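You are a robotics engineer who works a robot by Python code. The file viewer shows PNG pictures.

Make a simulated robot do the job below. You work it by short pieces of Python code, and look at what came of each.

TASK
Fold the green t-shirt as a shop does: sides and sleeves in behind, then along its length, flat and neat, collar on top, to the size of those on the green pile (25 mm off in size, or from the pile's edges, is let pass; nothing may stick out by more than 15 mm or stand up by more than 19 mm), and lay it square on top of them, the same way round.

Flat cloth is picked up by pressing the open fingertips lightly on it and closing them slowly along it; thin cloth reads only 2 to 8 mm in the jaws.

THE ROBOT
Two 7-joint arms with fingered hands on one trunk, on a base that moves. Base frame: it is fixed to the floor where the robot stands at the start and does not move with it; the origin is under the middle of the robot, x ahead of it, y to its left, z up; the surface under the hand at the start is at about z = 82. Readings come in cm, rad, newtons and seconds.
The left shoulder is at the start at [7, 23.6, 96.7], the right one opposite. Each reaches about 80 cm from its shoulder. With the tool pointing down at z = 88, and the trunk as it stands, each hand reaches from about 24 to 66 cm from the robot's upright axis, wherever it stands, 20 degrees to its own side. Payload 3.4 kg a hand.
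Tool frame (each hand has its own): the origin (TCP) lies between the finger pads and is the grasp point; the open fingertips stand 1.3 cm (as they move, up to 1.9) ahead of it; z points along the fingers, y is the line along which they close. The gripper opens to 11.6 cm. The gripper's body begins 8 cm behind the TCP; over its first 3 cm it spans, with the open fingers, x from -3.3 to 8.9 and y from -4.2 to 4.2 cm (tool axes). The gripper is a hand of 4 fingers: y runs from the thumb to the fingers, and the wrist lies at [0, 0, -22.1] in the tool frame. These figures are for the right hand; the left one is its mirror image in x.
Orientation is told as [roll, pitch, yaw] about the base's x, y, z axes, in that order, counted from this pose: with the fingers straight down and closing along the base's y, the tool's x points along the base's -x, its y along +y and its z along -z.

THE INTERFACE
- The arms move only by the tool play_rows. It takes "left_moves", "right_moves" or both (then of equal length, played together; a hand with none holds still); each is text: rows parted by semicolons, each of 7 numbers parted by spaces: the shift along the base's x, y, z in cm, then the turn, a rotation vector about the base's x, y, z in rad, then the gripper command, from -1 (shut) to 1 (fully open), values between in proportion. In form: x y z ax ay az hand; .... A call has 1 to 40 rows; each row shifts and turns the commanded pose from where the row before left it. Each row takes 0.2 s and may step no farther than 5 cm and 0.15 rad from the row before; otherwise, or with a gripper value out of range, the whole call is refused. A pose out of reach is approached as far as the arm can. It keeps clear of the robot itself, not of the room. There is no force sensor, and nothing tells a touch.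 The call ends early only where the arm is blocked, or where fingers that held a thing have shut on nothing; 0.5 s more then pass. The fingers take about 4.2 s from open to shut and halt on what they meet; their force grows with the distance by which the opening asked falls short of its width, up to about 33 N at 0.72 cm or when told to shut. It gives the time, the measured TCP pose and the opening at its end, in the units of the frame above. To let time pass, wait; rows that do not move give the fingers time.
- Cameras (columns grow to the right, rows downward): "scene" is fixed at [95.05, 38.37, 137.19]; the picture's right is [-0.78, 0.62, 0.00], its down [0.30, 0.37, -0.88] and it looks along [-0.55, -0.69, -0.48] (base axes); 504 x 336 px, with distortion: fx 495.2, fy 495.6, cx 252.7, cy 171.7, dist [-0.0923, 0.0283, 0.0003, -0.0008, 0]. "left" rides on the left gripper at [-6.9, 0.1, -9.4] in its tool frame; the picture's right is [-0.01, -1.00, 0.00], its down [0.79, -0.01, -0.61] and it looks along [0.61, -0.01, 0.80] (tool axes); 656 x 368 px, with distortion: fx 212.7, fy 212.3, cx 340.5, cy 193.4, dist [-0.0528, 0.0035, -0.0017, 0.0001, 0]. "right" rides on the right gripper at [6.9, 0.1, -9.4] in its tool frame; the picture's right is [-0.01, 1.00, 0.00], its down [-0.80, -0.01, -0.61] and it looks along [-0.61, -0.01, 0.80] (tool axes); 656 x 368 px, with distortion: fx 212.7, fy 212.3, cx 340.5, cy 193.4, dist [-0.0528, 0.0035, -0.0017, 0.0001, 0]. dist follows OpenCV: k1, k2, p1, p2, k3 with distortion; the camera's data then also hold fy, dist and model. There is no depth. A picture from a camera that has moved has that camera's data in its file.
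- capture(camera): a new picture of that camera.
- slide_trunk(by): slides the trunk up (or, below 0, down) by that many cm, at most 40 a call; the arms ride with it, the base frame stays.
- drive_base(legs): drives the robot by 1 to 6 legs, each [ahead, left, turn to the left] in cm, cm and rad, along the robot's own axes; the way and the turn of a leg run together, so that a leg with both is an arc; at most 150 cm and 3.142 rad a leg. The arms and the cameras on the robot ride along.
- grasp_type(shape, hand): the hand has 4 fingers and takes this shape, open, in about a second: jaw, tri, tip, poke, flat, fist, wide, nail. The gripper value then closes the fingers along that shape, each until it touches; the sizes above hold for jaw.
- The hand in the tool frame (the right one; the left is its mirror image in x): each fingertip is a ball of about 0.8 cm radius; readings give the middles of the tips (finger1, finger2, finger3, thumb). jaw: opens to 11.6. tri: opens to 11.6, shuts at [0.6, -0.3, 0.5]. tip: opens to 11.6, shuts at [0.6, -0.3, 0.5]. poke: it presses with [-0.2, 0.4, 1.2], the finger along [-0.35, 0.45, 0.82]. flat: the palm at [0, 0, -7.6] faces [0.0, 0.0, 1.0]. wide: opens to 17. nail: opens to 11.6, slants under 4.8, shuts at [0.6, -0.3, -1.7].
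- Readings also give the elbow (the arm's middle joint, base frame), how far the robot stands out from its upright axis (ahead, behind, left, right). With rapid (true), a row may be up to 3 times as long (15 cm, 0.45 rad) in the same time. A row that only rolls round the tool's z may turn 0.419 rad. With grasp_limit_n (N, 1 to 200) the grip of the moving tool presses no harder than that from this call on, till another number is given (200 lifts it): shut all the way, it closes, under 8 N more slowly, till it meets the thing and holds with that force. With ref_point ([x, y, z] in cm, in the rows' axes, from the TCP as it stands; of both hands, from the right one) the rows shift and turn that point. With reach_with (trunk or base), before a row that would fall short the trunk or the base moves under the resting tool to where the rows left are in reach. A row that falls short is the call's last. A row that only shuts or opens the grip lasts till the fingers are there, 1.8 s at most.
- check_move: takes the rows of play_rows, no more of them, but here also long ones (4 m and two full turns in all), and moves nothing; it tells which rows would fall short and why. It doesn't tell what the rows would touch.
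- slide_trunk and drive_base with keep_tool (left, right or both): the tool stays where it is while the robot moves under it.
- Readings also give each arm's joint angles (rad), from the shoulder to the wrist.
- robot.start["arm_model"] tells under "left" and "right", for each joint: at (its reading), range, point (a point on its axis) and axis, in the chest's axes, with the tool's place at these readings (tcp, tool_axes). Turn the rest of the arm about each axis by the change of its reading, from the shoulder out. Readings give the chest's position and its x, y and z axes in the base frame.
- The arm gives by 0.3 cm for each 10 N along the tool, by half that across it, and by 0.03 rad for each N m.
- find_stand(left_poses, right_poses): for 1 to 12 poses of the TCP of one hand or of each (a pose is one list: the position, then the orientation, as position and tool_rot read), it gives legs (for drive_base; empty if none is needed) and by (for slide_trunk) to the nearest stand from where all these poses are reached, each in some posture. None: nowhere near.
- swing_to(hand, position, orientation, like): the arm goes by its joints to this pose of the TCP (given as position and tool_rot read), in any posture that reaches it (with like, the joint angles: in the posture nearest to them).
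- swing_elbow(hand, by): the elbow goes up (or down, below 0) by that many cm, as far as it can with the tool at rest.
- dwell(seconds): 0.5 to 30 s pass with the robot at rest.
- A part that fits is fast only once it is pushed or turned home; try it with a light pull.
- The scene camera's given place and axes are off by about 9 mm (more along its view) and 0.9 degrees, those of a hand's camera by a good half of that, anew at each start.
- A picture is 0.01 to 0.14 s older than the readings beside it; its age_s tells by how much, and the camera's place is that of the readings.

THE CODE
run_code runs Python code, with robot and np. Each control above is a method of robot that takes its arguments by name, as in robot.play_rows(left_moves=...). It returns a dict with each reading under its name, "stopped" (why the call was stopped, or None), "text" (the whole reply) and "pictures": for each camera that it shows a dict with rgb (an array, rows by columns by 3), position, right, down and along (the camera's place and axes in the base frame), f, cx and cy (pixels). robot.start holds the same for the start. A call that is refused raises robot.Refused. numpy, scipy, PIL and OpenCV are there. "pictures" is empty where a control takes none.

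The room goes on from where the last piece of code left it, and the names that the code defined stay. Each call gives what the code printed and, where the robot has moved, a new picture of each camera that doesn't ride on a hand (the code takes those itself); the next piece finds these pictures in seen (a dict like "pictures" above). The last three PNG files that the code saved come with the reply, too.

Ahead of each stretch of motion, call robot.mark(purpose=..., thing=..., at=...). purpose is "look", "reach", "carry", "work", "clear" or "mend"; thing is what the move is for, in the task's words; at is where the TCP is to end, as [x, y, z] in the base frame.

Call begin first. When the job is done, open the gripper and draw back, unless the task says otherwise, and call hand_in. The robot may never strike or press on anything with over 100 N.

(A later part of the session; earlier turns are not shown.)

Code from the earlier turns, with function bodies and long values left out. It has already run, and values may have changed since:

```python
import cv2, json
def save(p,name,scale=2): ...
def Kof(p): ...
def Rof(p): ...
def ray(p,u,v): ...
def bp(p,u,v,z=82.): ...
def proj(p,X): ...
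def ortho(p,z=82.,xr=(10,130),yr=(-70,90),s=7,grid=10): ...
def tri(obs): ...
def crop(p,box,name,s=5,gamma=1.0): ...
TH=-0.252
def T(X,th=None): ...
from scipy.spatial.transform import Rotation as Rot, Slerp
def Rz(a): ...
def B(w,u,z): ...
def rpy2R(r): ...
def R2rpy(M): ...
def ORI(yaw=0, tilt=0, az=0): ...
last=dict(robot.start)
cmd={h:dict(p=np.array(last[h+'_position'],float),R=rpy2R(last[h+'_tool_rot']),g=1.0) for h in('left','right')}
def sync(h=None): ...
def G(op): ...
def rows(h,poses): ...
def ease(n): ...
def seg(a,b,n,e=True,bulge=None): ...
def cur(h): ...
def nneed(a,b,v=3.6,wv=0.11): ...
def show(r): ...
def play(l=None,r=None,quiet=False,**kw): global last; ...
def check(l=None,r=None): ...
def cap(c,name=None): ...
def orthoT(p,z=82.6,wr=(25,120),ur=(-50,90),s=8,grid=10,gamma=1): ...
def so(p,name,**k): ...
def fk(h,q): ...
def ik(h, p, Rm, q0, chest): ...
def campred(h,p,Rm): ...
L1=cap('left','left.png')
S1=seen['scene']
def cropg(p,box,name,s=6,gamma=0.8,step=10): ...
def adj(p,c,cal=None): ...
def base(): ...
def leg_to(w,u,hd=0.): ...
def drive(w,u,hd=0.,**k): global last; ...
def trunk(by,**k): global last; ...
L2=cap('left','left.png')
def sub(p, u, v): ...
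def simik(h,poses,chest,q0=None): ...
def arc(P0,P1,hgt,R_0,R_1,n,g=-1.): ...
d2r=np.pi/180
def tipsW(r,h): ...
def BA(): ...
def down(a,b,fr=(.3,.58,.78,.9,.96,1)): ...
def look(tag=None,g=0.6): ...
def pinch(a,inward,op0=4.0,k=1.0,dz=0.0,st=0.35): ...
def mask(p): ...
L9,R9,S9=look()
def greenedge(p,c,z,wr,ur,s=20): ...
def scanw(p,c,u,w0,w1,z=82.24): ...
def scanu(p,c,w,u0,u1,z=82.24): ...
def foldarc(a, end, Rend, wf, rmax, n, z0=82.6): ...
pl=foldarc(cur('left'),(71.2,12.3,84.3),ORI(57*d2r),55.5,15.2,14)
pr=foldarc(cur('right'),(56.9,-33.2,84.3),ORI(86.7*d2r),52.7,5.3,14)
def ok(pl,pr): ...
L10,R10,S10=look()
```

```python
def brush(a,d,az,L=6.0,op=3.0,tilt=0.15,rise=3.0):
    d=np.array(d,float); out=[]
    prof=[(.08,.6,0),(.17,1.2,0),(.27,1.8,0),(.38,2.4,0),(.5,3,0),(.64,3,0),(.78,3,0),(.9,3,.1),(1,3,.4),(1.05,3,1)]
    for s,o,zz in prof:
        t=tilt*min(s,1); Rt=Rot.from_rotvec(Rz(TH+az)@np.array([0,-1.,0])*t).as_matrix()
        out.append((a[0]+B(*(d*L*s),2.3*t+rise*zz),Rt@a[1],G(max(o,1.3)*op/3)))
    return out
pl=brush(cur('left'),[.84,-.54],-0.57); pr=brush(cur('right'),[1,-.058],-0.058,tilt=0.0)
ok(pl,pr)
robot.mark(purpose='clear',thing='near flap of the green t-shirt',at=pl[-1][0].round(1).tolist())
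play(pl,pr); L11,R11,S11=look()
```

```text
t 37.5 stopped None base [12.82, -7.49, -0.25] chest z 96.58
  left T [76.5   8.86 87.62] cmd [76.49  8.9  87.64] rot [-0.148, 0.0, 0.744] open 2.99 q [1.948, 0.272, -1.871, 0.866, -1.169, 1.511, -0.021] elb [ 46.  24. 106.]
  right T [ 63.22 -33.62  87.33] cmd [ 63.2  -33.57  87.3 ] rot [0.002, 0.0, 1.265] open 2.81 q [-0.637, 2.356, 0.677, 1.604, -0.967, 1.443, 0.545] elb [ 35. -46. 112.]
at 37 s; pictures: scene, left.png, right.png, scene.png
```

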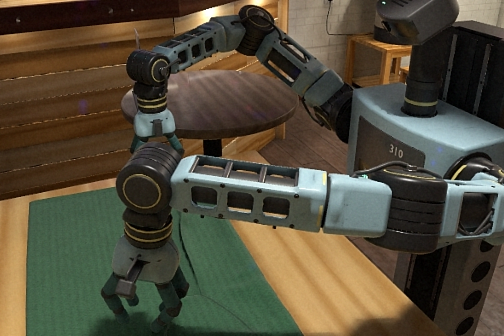

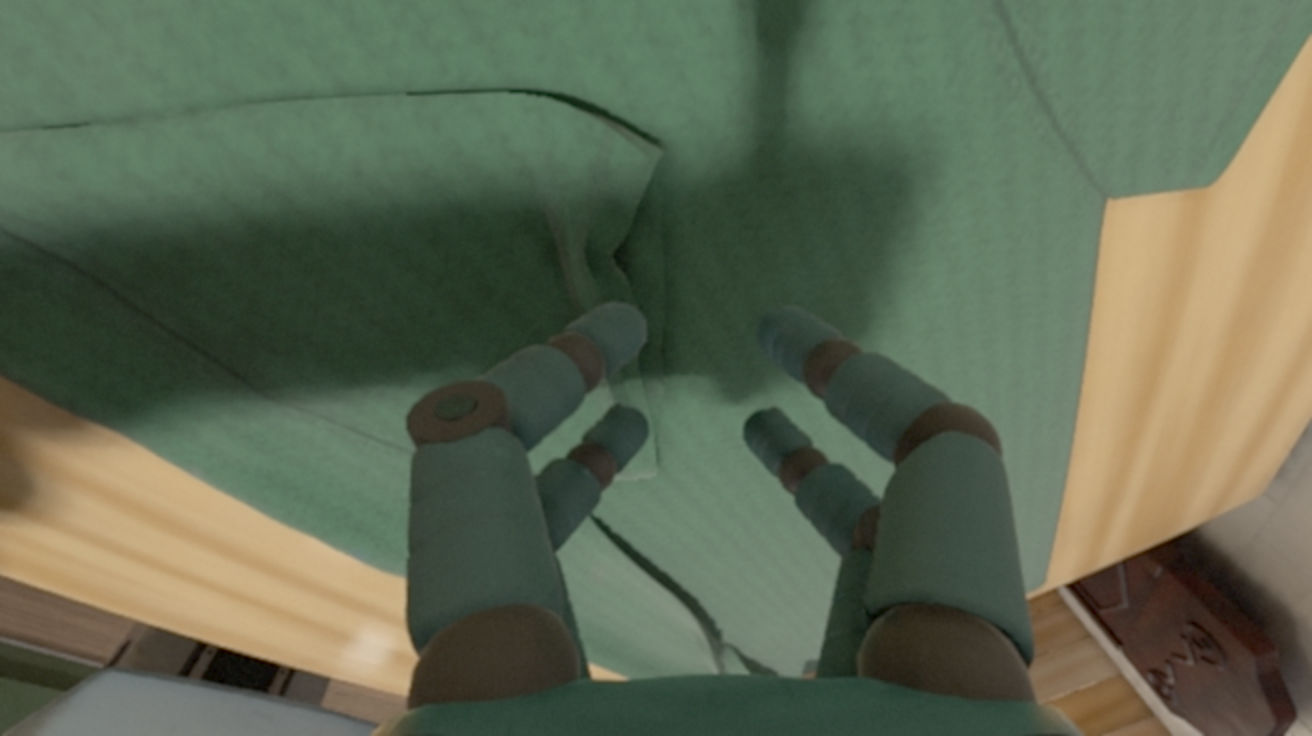

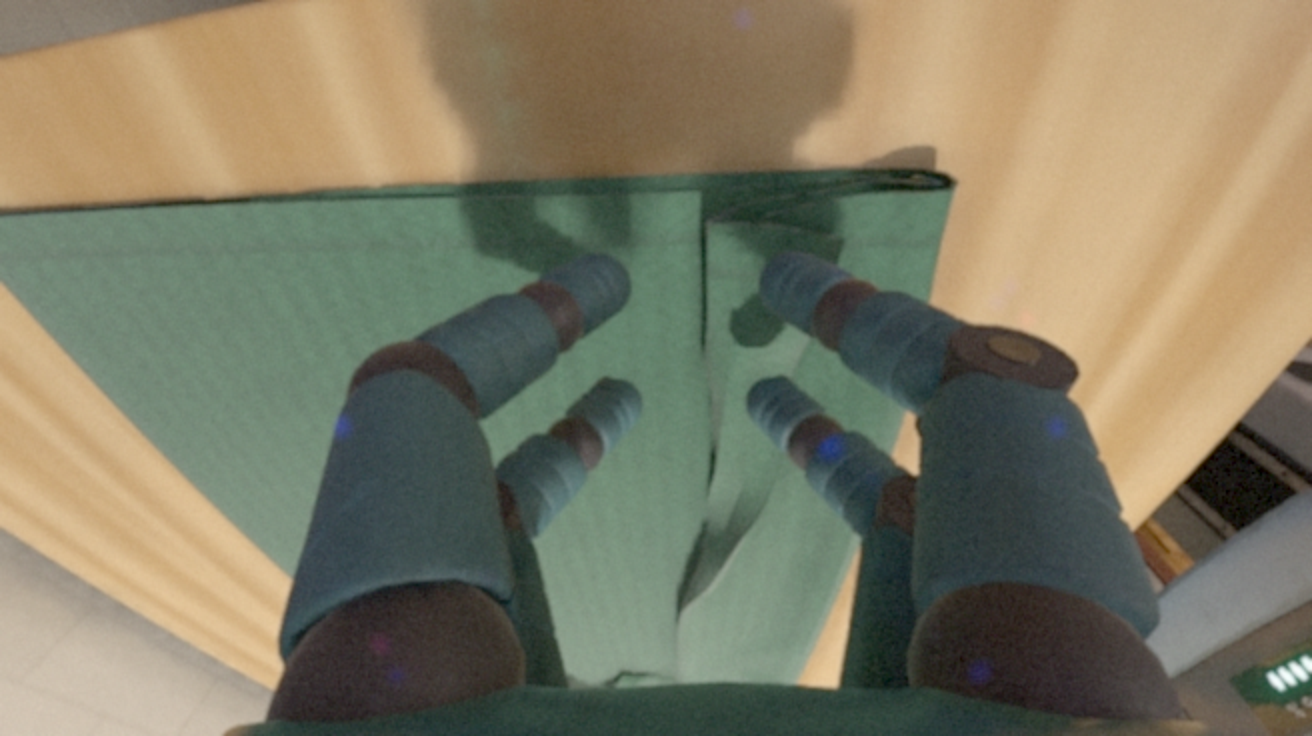

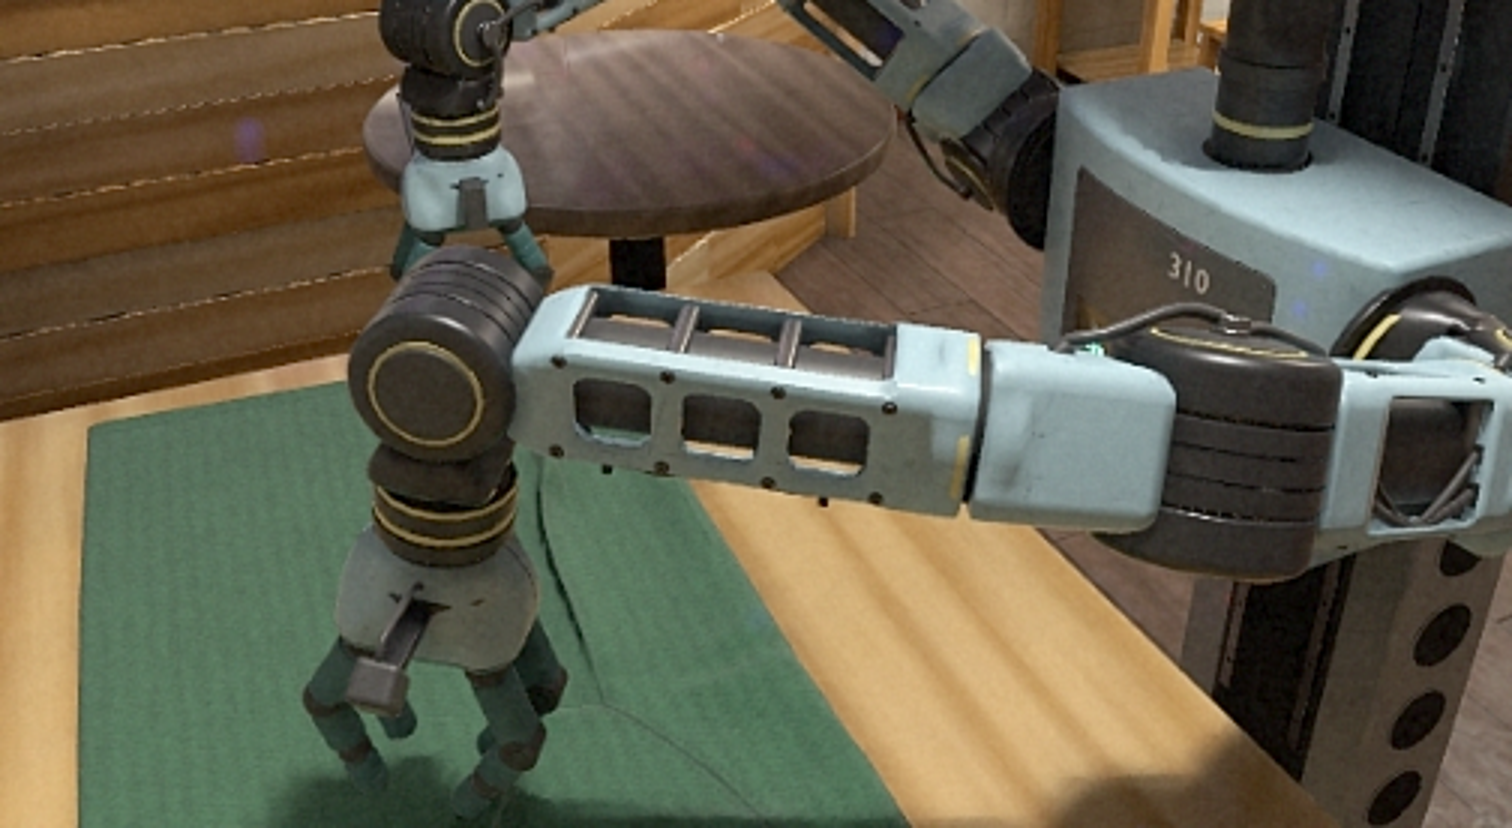

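```python
q=adj(L11,'left')
pitF=T(bp(q,554,99.5,82.24)); cufF=T(bp(q,605,93,82.24)); c2=T(bp(q,655,18,82.24)); print(pitF,cufF,c2,'hemF',T(bp(q,522.5,291,82.24)),'near sleeve tip',T(bp(q,331,75,82.6)),'cuff',T(bp(q,329,238,82.5)))
O=np.array([41.1,-35.6]); es=np.array([.998,-.058]); et=np.array([.058,.998])
SH=lambda s,t: O+es*s+et*t
def tiltR(Rm,t,az): return Rot.from_rotvec(Rz(TH+az)@np.array([0,-1.,0])*t).as_matrix()@Rm
gl=(B(100.4,10.4,83.3),ORI(55.6*d2r),0); gr=(B(*SH(46,3.4),83.3),ORI(86.7*d2r),0)
for ch in [(33.5,-4,106,-.2),(33.5,0,106,-.2),(33,3,106,-.25),(34,4,105,-.25),(35,2,105,-.2)]:
    el=(B(*SH(23.7,50.3),84.5),tiltR(ORI(117.8*d2r),.2,np.pi+.48),0); er=(B(*SH(34.4,3.4),84.3),ORI(86.7*d2r),0)
    el2=(el[0]+B(-5.3,-2.8,1),tiltR(ORI(117.8*d2r),.35,np.pi+.48),0); er2=(er[0]+B(-6,0,0),er[1],0)
    print(ch)
    for h,pp in(('left',seg(cur('left'),gl,4)+arc(gl[0],el[0],14,gl[1],el[1],6)+[el2]),('right',seg(cur('right'),gr,4)+arc(gr[0],er[0],5,gr[1],er[1],6)+[er2])):
        o=simik(h,pp,ch); print(' ',h,np.round([e for q,e in o[3:]],1),o[3][0].round(2),o[-1][0].round(2))
```

```text
[93.73831934  2.81092631 82.24      ] [98.53148522  0.51401504 82.24      ] [101.74878901   4.79304429  82.24      ] hemF [ 90.95549767 -38.92758791  82.24      ] near sleeve tip [79.18163415 13.97242975 82.6       ] cuff [70.68670039  1.49038756 82.5       ]
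(33.5, -4, 106, -0.2)
  left [0.  0.  0.  0.  0.  0.  0.  0.1] [ 1.69  0.42 -1.93  0.72 -1.26  1.45 -0.14] [ 2.06  1.36 -2.07  2.46 -1.17  1.43  1.72]
  right [5.  4.3 2.6 0.  0.  0.  0.  0. ] [-1.1   2.52  0.88  1.46 -1.14  1.15  0.49] [-0.96  2.18  0.89  2.06 -1.34  1.28  0.81]
(33.5, 0, 106, -0.2)
  left [0. 0. 0. 0. 0. 0. 0. 0.] [ 1.67  0.3  -1.93  0.62 -1.24  1.46 -0.12] [ 2.08  1.16 -2.09  2.43 -1.13  1.3   1.82]
  right [4.1 3.4 1.6 0.  0.  0.  0.  0. ] [-1.1   2.52  0.83  1.37 -1.09  1.16  0.38] [-0.88  2.11  0.78  2.02 -1.33  1.28  0.68]
(33, 3, 106, -0.25)
  left [0. 0. 0. 0. 0. 0. 0. 0.] [ 1.67  0.31 -1.94  0.62 -1.24  1.46 -0.08] [ 2.08  1.1  -2.08  2.42 -1.12  1.25  1.9 ]
  right [5.9 5.2 3.3 0.4 0.  0.  0.  0. ] [-1.1   2.52  0.83  1.35 -1.09  1.14  0.31] [-0.95  2.15  0.84  1.91 -1.32  1.29  0.57]
(34, 4, 105, -0.25)
  left [0. 0. 0. 0. 0. 0. 0. 0.] [ 1.71  0.34 -1.94  0.72 -1.24  1.46 -0.01] [ 2.12  1.06 -2.07  2.44 -1.08  1.23  1.94]
  right [4.7 4.1 2.3 0.  0.  0.  0.  0. ] [-1.1   2.52  0.84  1.32 -1.08  1.18  0.28] [-0.89  2.11  0.8   1.94 -1.31  1.31  0.54]
(35, 2, 105, -0.2)
  left [0. 0. 0. 0. 0. 0. 0. 0.] [ 1.72  0.33 -1.94  0.76 -1.24  1.46 -0.02] [ 2.12  1.07 -2.07  2.46 -1.08  1.24  1.9 ]
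  right [2.4 1.8 0.  0.  0.  0.  0.  0. ] [-1.1   2.52  0.82  1.32 -1.07  1.21  0.33] [-0.83  2.01  0.77  2.06 -1.36  1.35  0.64]
at 37 s; pictures: none, as the robot has not moved
```

```python
ch=(33.5,0,105.6,-.2)
qr=np.array(last['right_joint angles']); qf=qr+np.array([np.pi,np.pi-2*qr[1],-np.pi,0,0,0,0]); print(fk('right',qr)[0],fk('right',qf)[0],qf)
pre=(B(*SH(46,3.4),93),ORI(86.7*d2r),0)
er=(B(*SH(34.4,3.4),84.3),ORI(86.7*d2r),0)
o=simik('right',[pre,gr]+arc(gr[0],er[0],5,gr[1],er[1],3)+[(er[0]+B(-6,0,0),er[1],0)],ch,[1.9,.6,-2.1,1.0,-1.1,1.5,.4])
for q_,e in o: print(q_.round(2),round(e,2),(Rz(ch[3])@fk('right',q_)[2][3]+ch[:3]).round(0))
QPRE=o[0][0]
robot.mark(purpose='reach',thing='far sleeve and hem corner of the green t-shirt',at=B(100.4,10.4,90).round(1).tolist())
trunk(9)
L12,R12,S12=look()
for nm,(u,v) in dict(a=(455,211)).items(): pass
```

```text
[ 48.74695893 -29.48237065  -8.98141717] [ 48.74137546 -29.49091222  -8.9685117 ] [ 2.50459265  0.78559265 -2.46459265  1.604      -0.967       1.443       0.545     ]
[ 1.97  0.47 -2.05  0.98 -1.11  1.55  0.28] 0.0 [ 57. -39. 115.]
[ 1.83  0.49 -2.09  1.05 -1.17  1.36  0.31] 0.0 [ 58. -40. 111.]
[ 1.95  0.58 -2.09  1.21 -1.17  1.41  0.38] 0.0 [ 55. -42. 113.]
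[ 2.08  0.82 -2.12  1.63 -1.23  1.4   0.54] 0.0 [ 50. -46. 114.]
[ 2.06  0.88 -2.17  1.75 -1.3   1.32  0.6 ] 0.0 [ 49. -47. 113.]
[ 2.14  1.08 -2.21  2.02 -1.38  1.36  0.7 ] 0.0 [ 44. -50. 112.]
t 39.1 stopped None base [12.82, -7.49, -0.25] chest z 105.67
  left T [76.47  8.92 96.54] cmd [76.47  8.92 96.54] rot [-0.148, 0.0, 0.744] open 2.99 q [1.958, 0.276, -1.895, 0.876, -1.15, 1.499, -0.021] elb [ 46.  24. 115.]
  right T [ 63.19 -33.65  96.25] cmd [ 63.19 -33.65  96.25] rot [0.002, 0.002, 1.265] open 2.81 q [-0.651, 2.34, 0.7, 1.609, -0.986, 1.454, 0.555] elb [ 35. -46. 120.]
at 39 s; pictures: scene, left.png, right.png, scene.png
```

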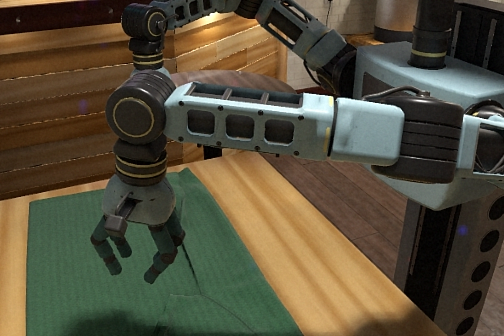

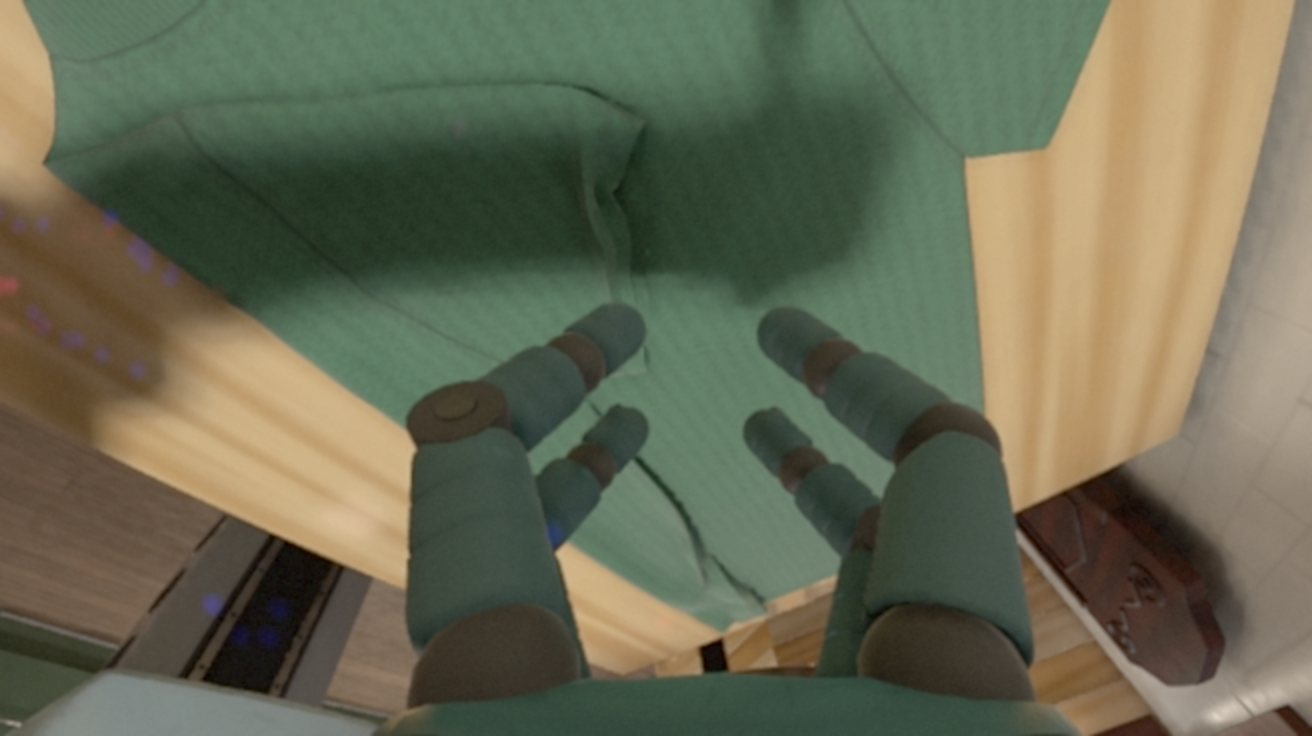

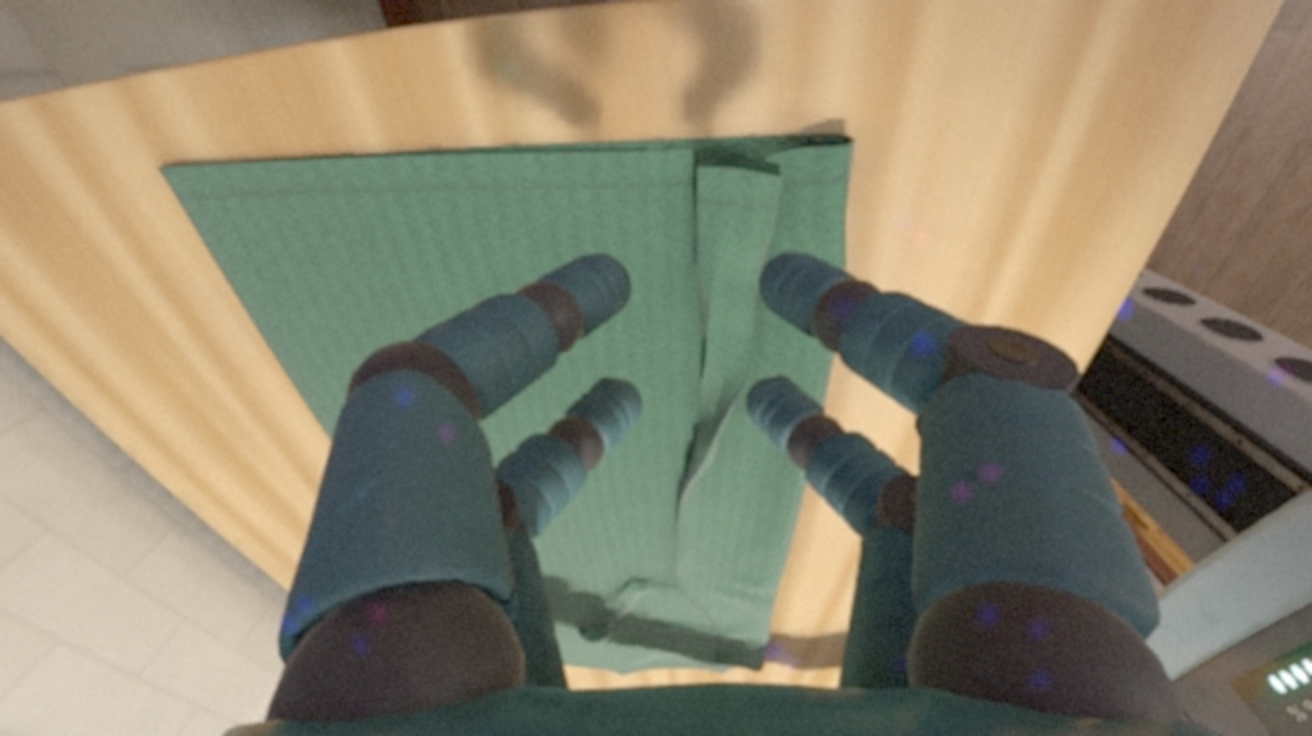

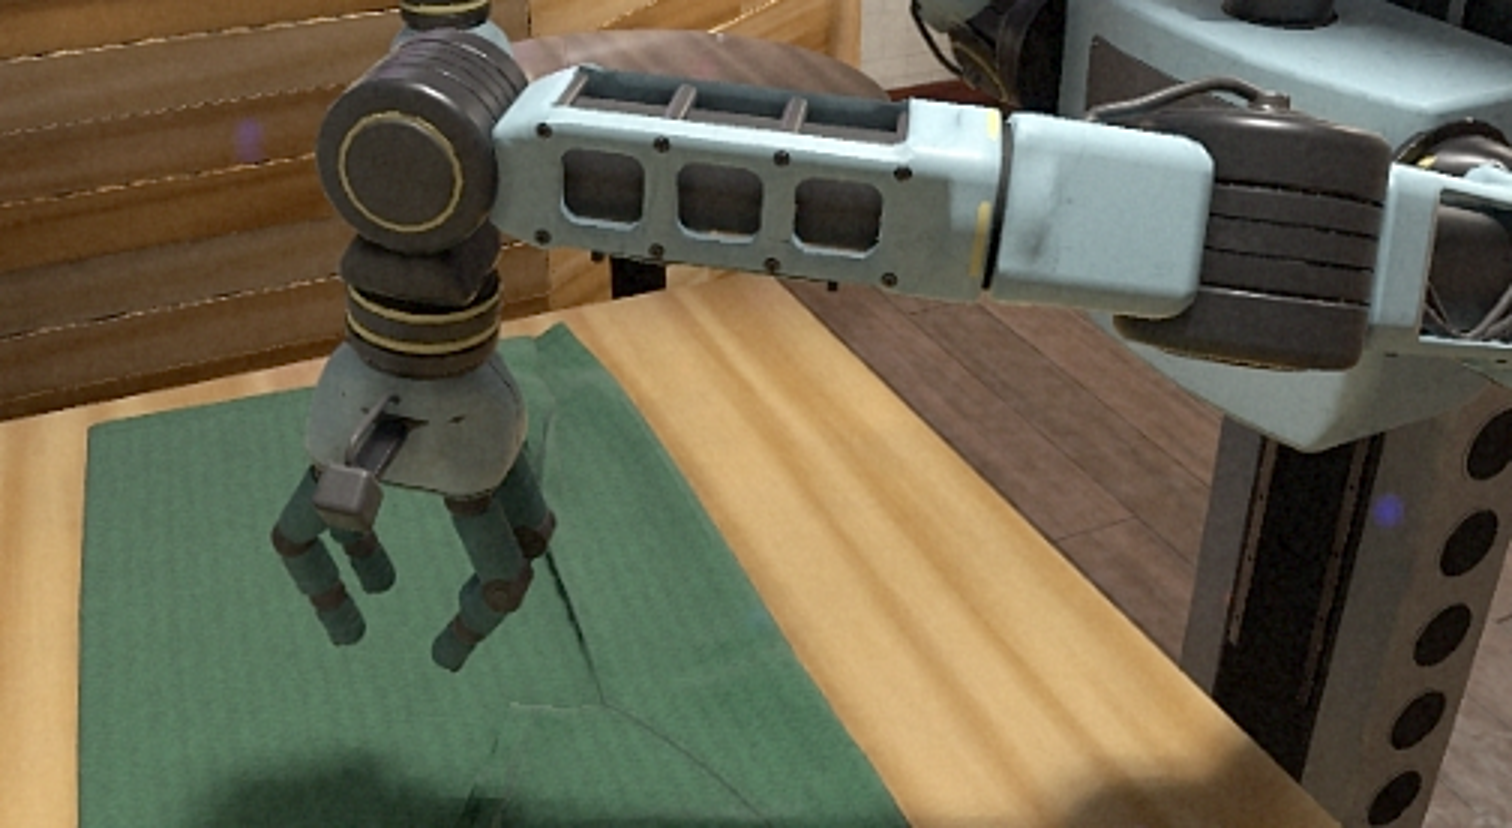

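```python
q=adj(L12,'left')
print('pitF',T(bp(q,483,78.5,82.24)),'cufF',T(bp(q,524,74,82.24)),T(bp(q,556,2,82.24)),'near shoulder corner',T(bp(q,22,81,82.5)),'hemF',T(bp(adj(R12,'right'),80.5,82.5,82.24)),'hem fold',T(bp(adj(R12,'right'),426,69,82.5)))
d=T(ray(adj(S12,'scene'),436,210)); o=T(adj(S12,'scene')['position']); print([(o+d*(w-o[0])/d[0]).round(1) for w in(22,24,26)])
so(q,'a.png',z=82.5,wr=(45,105),ur=(-45,40),s=12,grid=5,gamma=.7)
drive(33.5,0,-0.2)
```

```text
pitF [93.72902413  2.91300141 82.24      ] cufF [98.53938237  0.57516091 82.24      ] [102.40159708   6.11895548  82.24      ] near shoulder corner [55.41849553 28.72105245 82.5       ] hemF [ 90.74037544 -38.5245619   82.24      ] hem fold [ 55.17587364 -36.75456958  82.5       ]
[array([22. ,  7. , 88.3]), array([24. ,  8.8, 89.9]), array([26. , 10.6, 91.5])]
t 41.3 stopped None base [32.28, -8.73, -0.453] chest z 105.65
  left T [97.14  0.2  96.54] cmd [97.14  0.2  96.54] rot [-0.148, 0.0, 0.543] open 2.99 q [1.958, 0.274, -1.895, 0.874, -1.15, 1.501, -0.021] elb [ 71.  21. 115.]
  right T [ 75.75 -38.84  96.32] cmd [ 75.75 -38.84  96.32] rot [0.002, 0.002, 1.065] open 2.81 q [-0.653, 2.344, 0.702, 1.604, -0.984, 1.456, 0.553] elb [ 46. -45. 121.]
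base T [33.437 -0.406 -0.201]
at 41 s; pictures: scene, a.png
```

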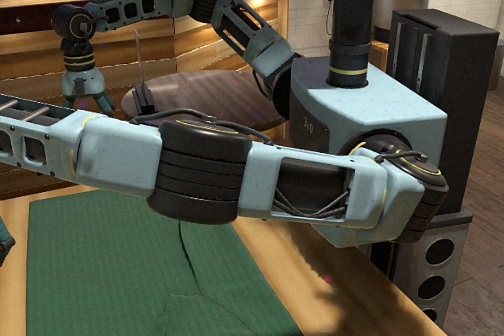

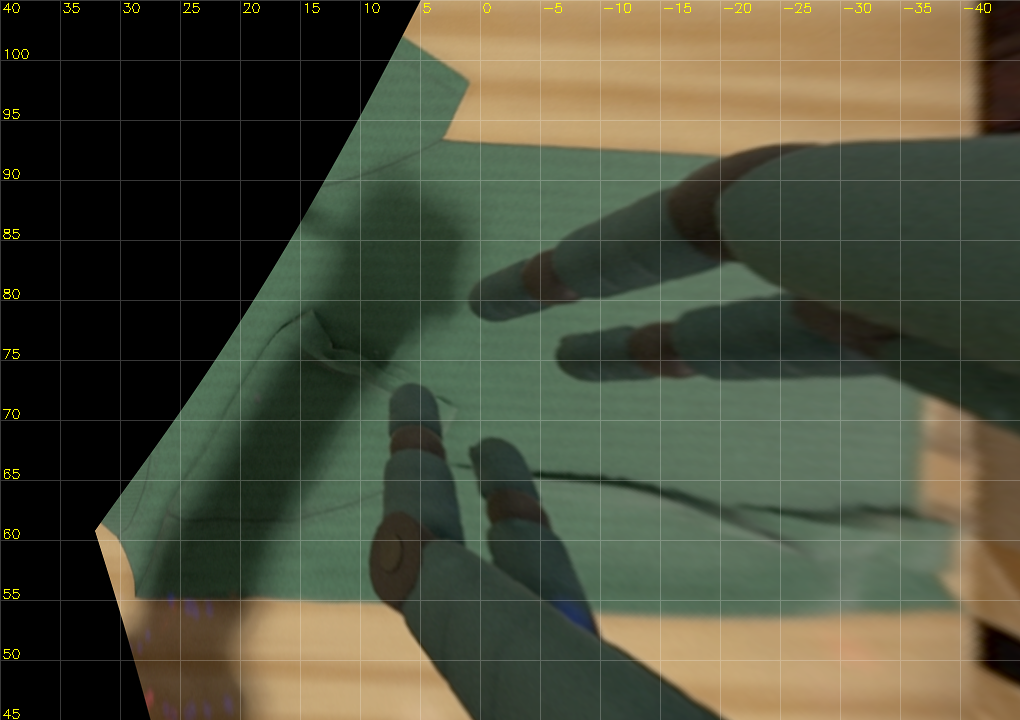

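```python
cf=np.array([0.822,-0.569]); cpt=np.array([98.54,0.57])+9.3*np.array([0.569,0.822])
OP=5.2
GL=cpt-cf*(OP/2+0.8+0.4); GR=np.array([90.75,-38.55])-es*(OP/2+.8+.4)+et*3.3
print(GL,GR)
tp=B(*GR,94); Rr=ORI(86.7*d2r)
QPRE,e=ik('right',tp,Rr,QPRE,(33.44,-.4,105.65,-.2)); print(QPRE,e)
robot.mark(purpose='reach',thing='far hem corner of the green t-shirt',at=tp.round(1).tolist())
last=robot.swing_to(hand='right',position=tp.round(2).tolist(),orientation=R2rpy(Rr).round(4).tolist(),like=QPRE.round(3).tolist()); sync('right'); show(last)
L13=cap('left'); so(adj(L13,'left'),'a.png',z=82.24,wr=(75,115),ur=(-15,30),s=18,grid=5,gamma=.7)
```

```text
[100.7081  10.3768] [ 87.149  -35.0362]
[ 1.98669845  0.45654372 -2.04145964  0.96637996 -1.10887624  1.56792579  0.27759957] 6.388196893582054e-06
t 46.3 stopped None base [32.29, -8.73, -0.454] chest z 105.7
  left T [97.11  0.24 96.63] cmd [97.14  0.2  96.54] rot [-0.15, 0.0, 0.543] open 2.99 q [1.962, 0.278, -1.899, 0.88, -1.147, 1.497, -0.019] elb [ 71.  21. 115.]
  right T [ 87.14 -35.03  93.99] cmd [ 87.14 -35.03  93.99] rot [0.003, -0.004, 1.26] open 2.81 q [1.986, 0.482, -2.011, 0.993, -1.134, 1.581, 0.29] elb [ 57. -39. 115.]
at 46 s; pictures: scene, a.png
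```

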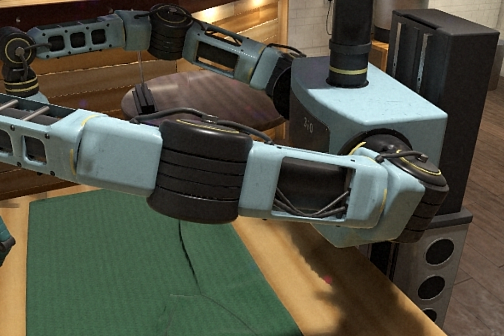

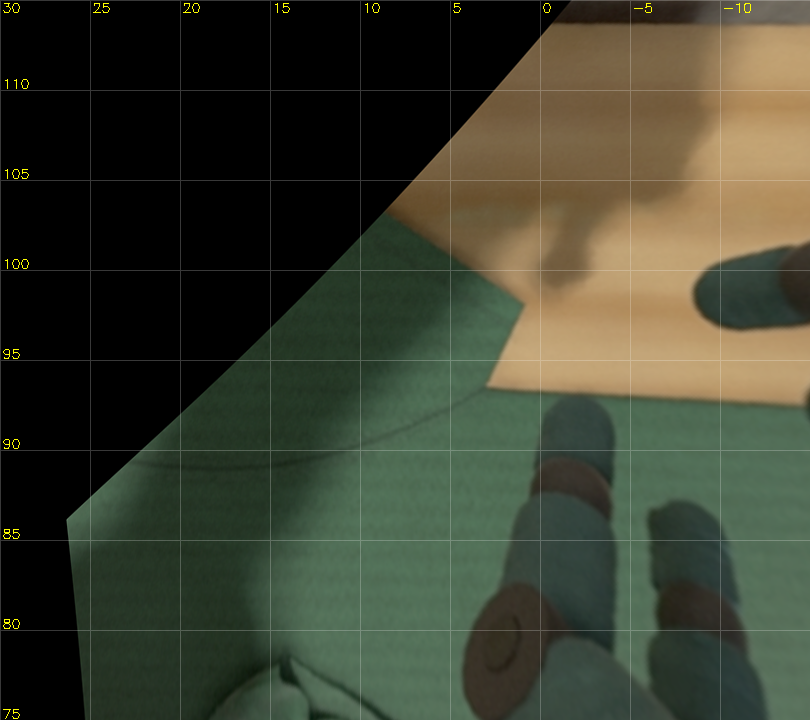

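```python
R13=cap('right'); print('hemF',T(bp(adj(R13,'right'),*sub(R13,*[float(x) for x in proj(adj(R13,'right'),B(90.75,-38.55,82.24))]),82.24)))
cf=np.array([0.825,-0.565]); cpt=np.array([98.15,0.9])+9.3*np.array([0.565,0.825]); GL=cpt-cf*(OP/2+0.8+0.4)
gl=(B(*GL,83.3),ORI(55.6*d2r),G(OP)); gr=(B(*GR,83.3),ORI(86.7*d2r),G(OP))
fr=(.08,.2,.35,.5,.65,.78,.88,.95,.99,1)
pl,pr=down(cur('left'),gl,fr),down(cur('right'),gr,fr); ok(pl,pr)
robot.mark(purpose='reach',thing='far sleeve and hem corner of the green t-shirt',at=gl[0].round(1).tolist())
play(pl,pr); L14,R14,S14=look()
```

```text
hemF [ 90.75194014 -38.55203602  82.24      ]
t 48.9 stopped None base [32.3, -8.73, -0.454] chest z 105.71
  left T [100.23  10.81  83.6 ] cmd [100.27  10.72  83.3 ] rot [-0.003, -0.002, 0.721] open 5.19 q [1.719, 0.347, -1.983, 0.702, -1.206, 1.443, -0.093] elb [ 72.  23. 108.]
  right T [ 87.09 -34.95  83.51] cmd [ 87.15 -35.04  83.3 ] rot [0.0, -0.002, 1.262] open 5.17 q [1.822, 0.518, -2.044, 1.082, -1.21, 1.374, 0.335] elb [ 57. -41. 111.]
at 49 s; pictures: scene, left.png, right.png, scene.png
```

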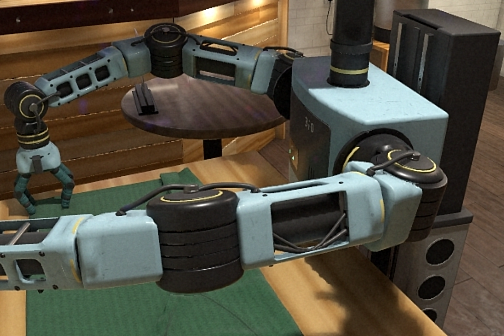

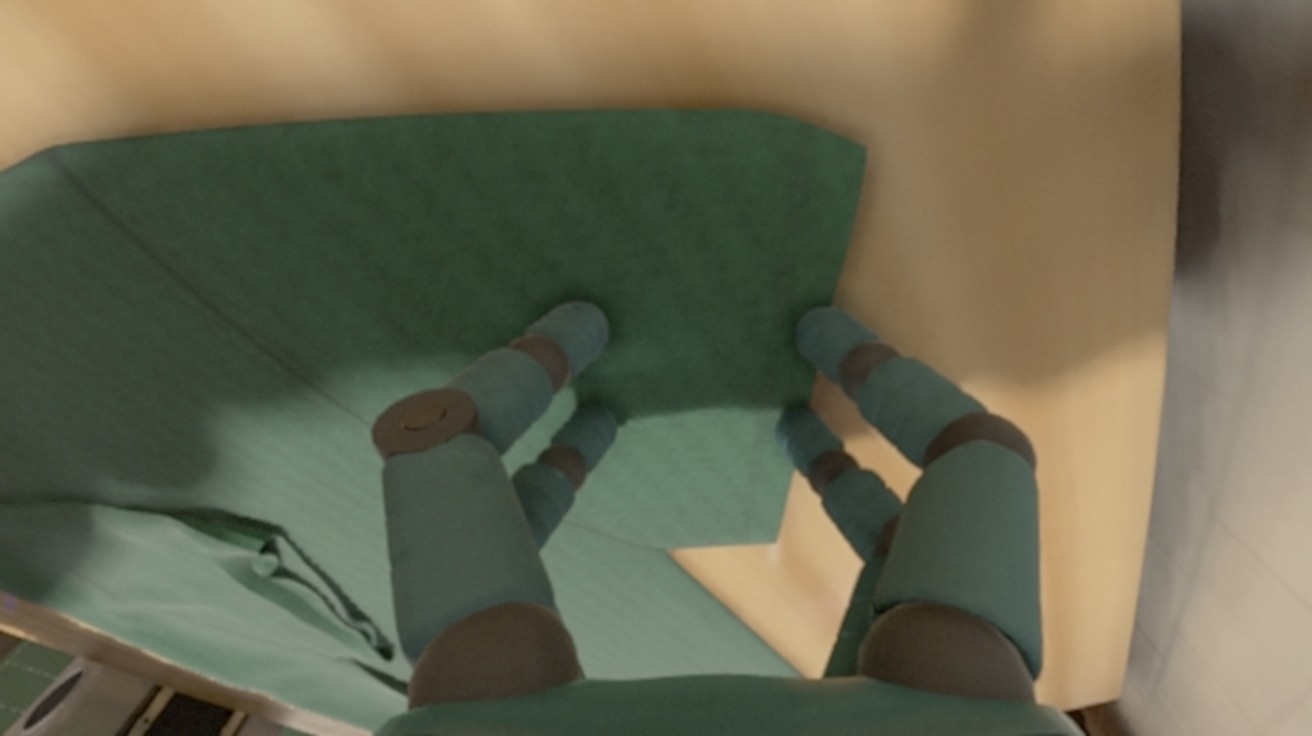

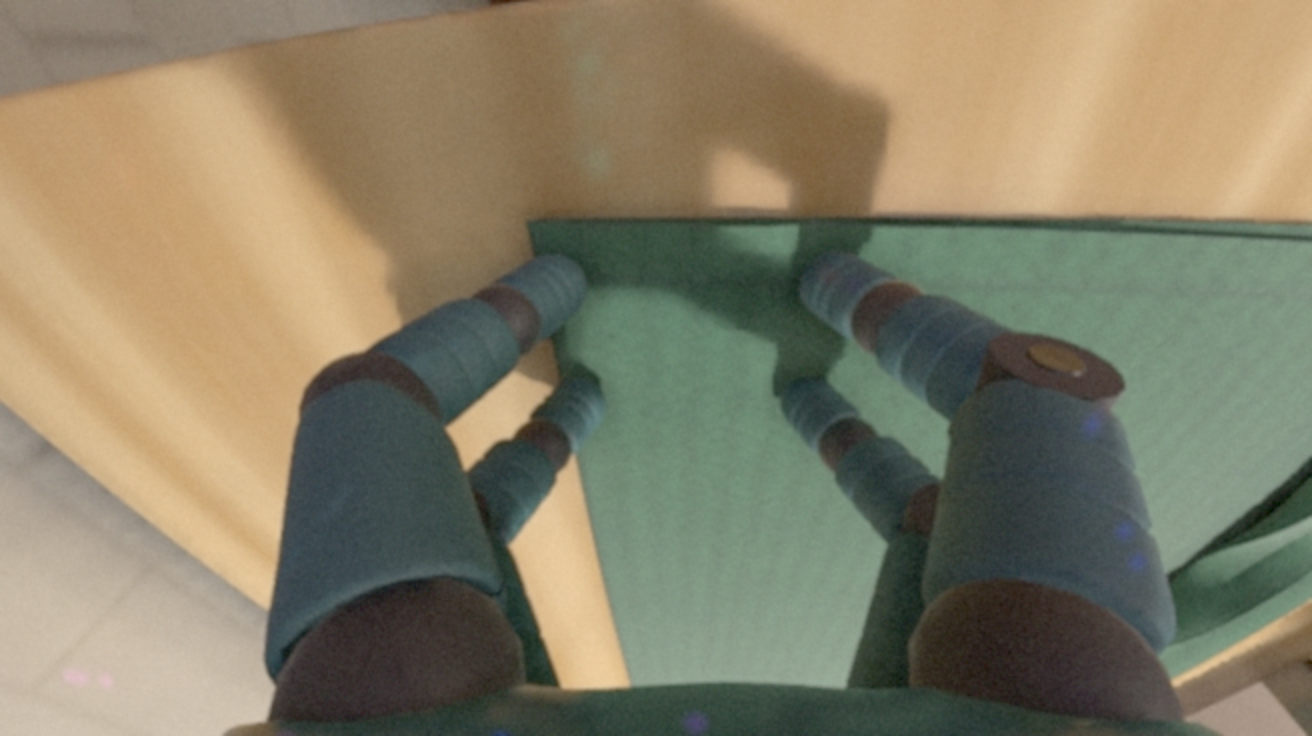

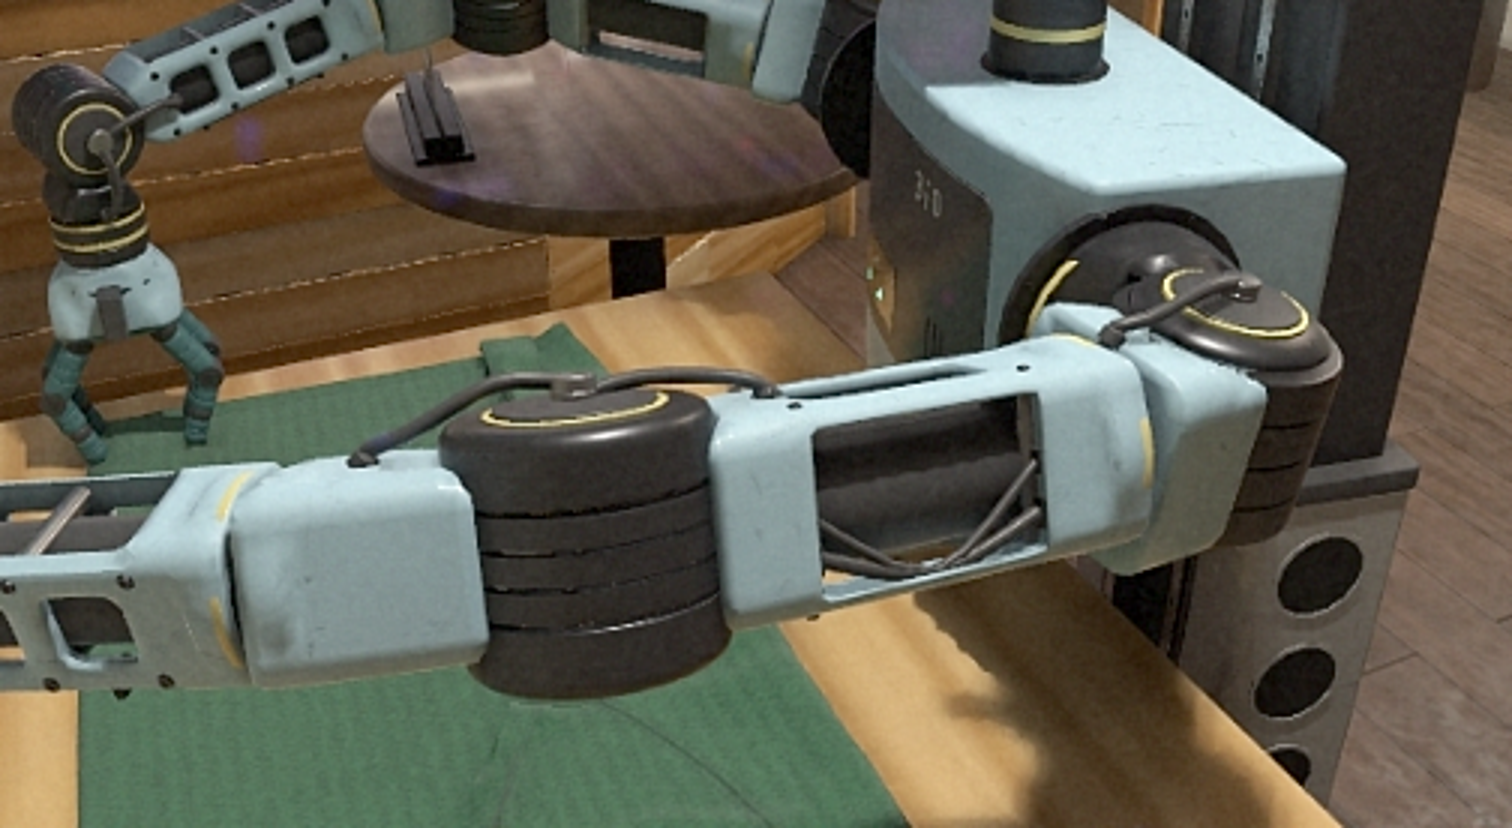

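```python
cropg(L14,(40,230,220,368),'a.png',6,0.6); cropg(L12,(250,30,370,200),'b.png',6,0.5); cropg(L13,(60,20,260,200),'c.png',5,0.6)
```

```text
at 49 s; pictures: a.png, b.png, c.png
```

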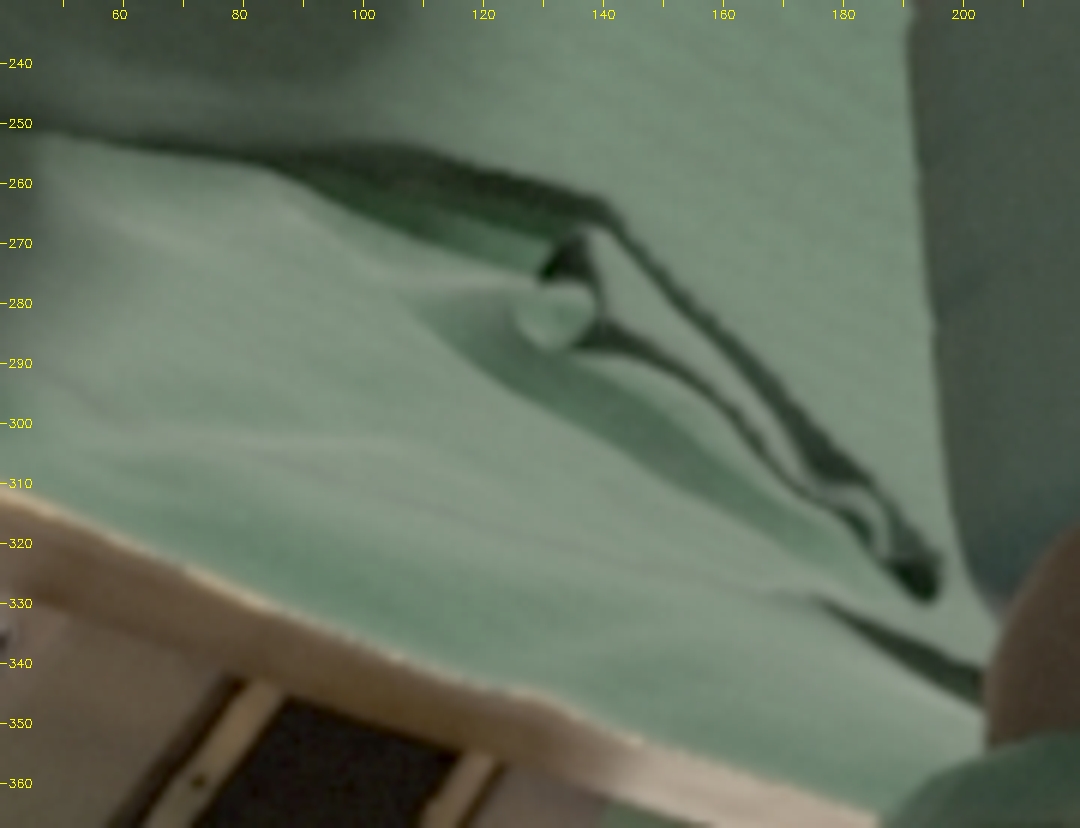

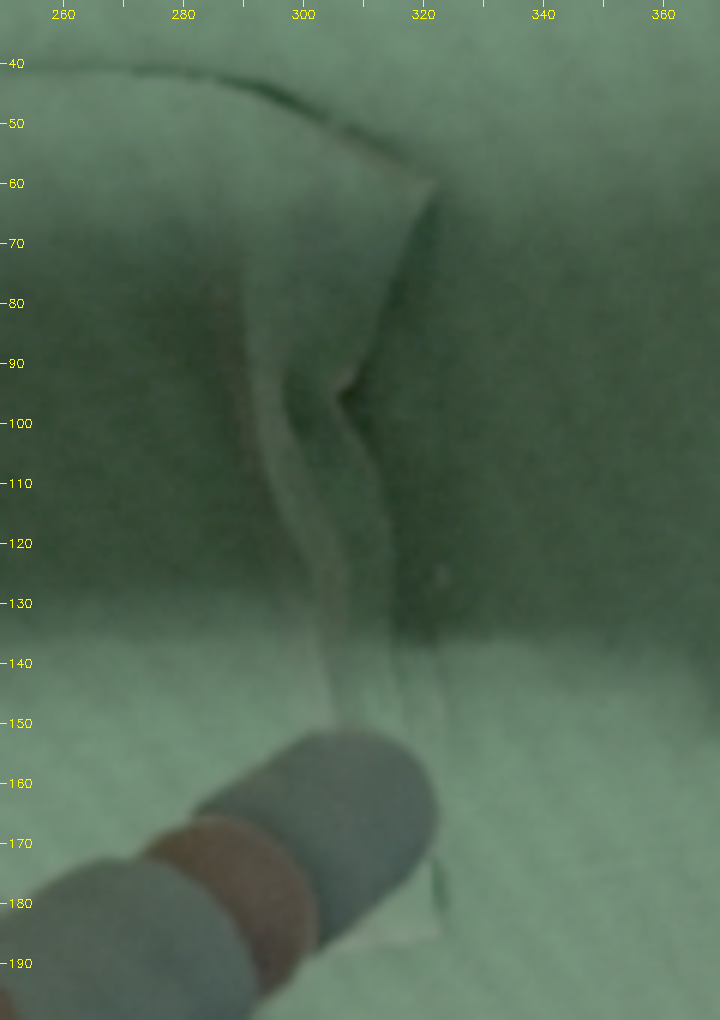

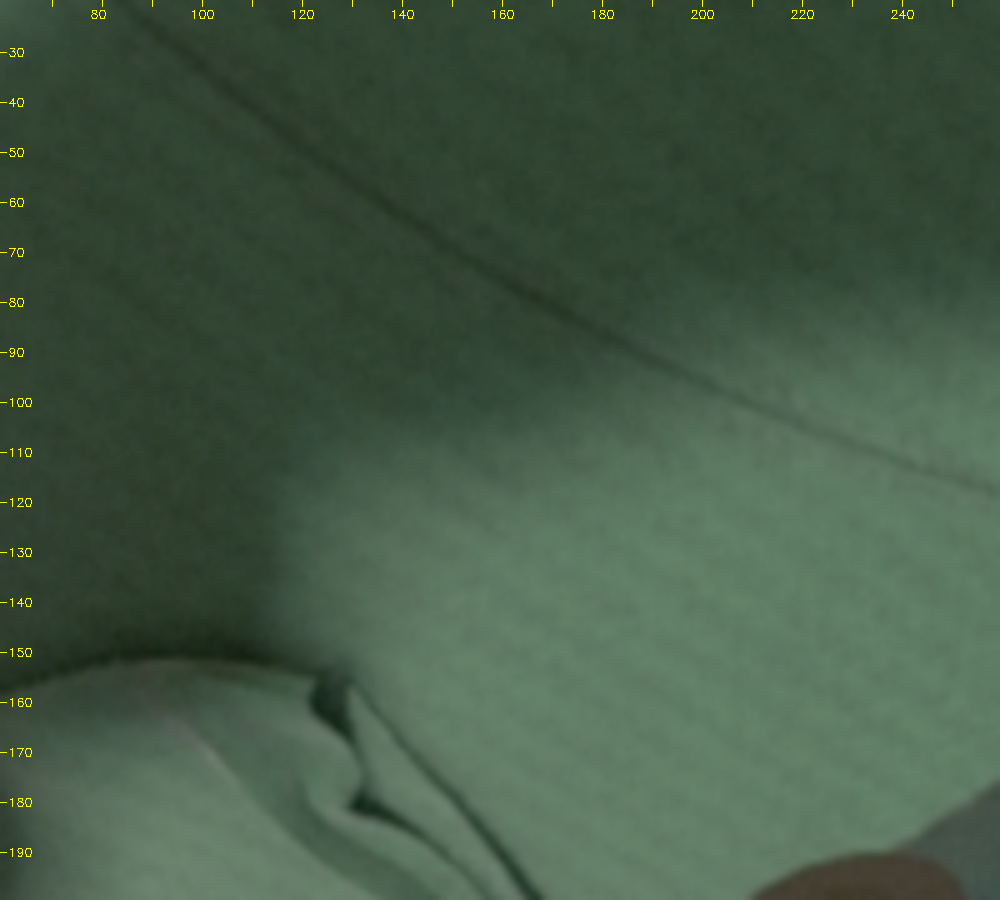

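```python
robot.mark(purpose='work',thing='pinch the far side of the green t-shirt',at=(cmd['left']['p']+B(*(-cf*1.7),0)).round(1).tolist())
play(pinch(cur('left'),-cf,OP,0.7,-0.03,0.4),pinch(cur('right'),-es,OP,0.7,-0.05,0.4)); print(last['left_fingertips'],last['right_fingertips'])
L15,R15,S15=look()
```

```text
t 51.9 stopped None base [32.3, -8.73, -0.454] chest z 105.7
  left T [98.82 11.81 83.37] cmd [98.85 11.69 83.27] rot [0.0, -0.002, 0.721] open 1.67 q [1.759, 0.452, -1.995, 0.892, -1.225, 1.414, -0.021] elb [ 72.  26. 109.]
  right T [ 85.44 -34.88  83.38] cmd [ 85.44 -34.94  83.25] rot [-0.003, -0.002, 1.26] open 1.8 q [1.855, 0.59, -2.056, 1.218, -1.232, 1.353, 0.393] elb [ 56. -42. 111.]
[[-1.91, 0.52, 0.03], [1.94, 0.89, 0.13], [1.96, -0.8, 0.08], [-1.93, -1.06, 0.14]] [[1.8, 0.43, -0.01], [-1.82, 0.75, 0.05], [-1.87, -0.74, 0.12], [1.82, -1.05, 0.09]]
at 52 s; pictures: scene, left.png, right.png, scene.png
```

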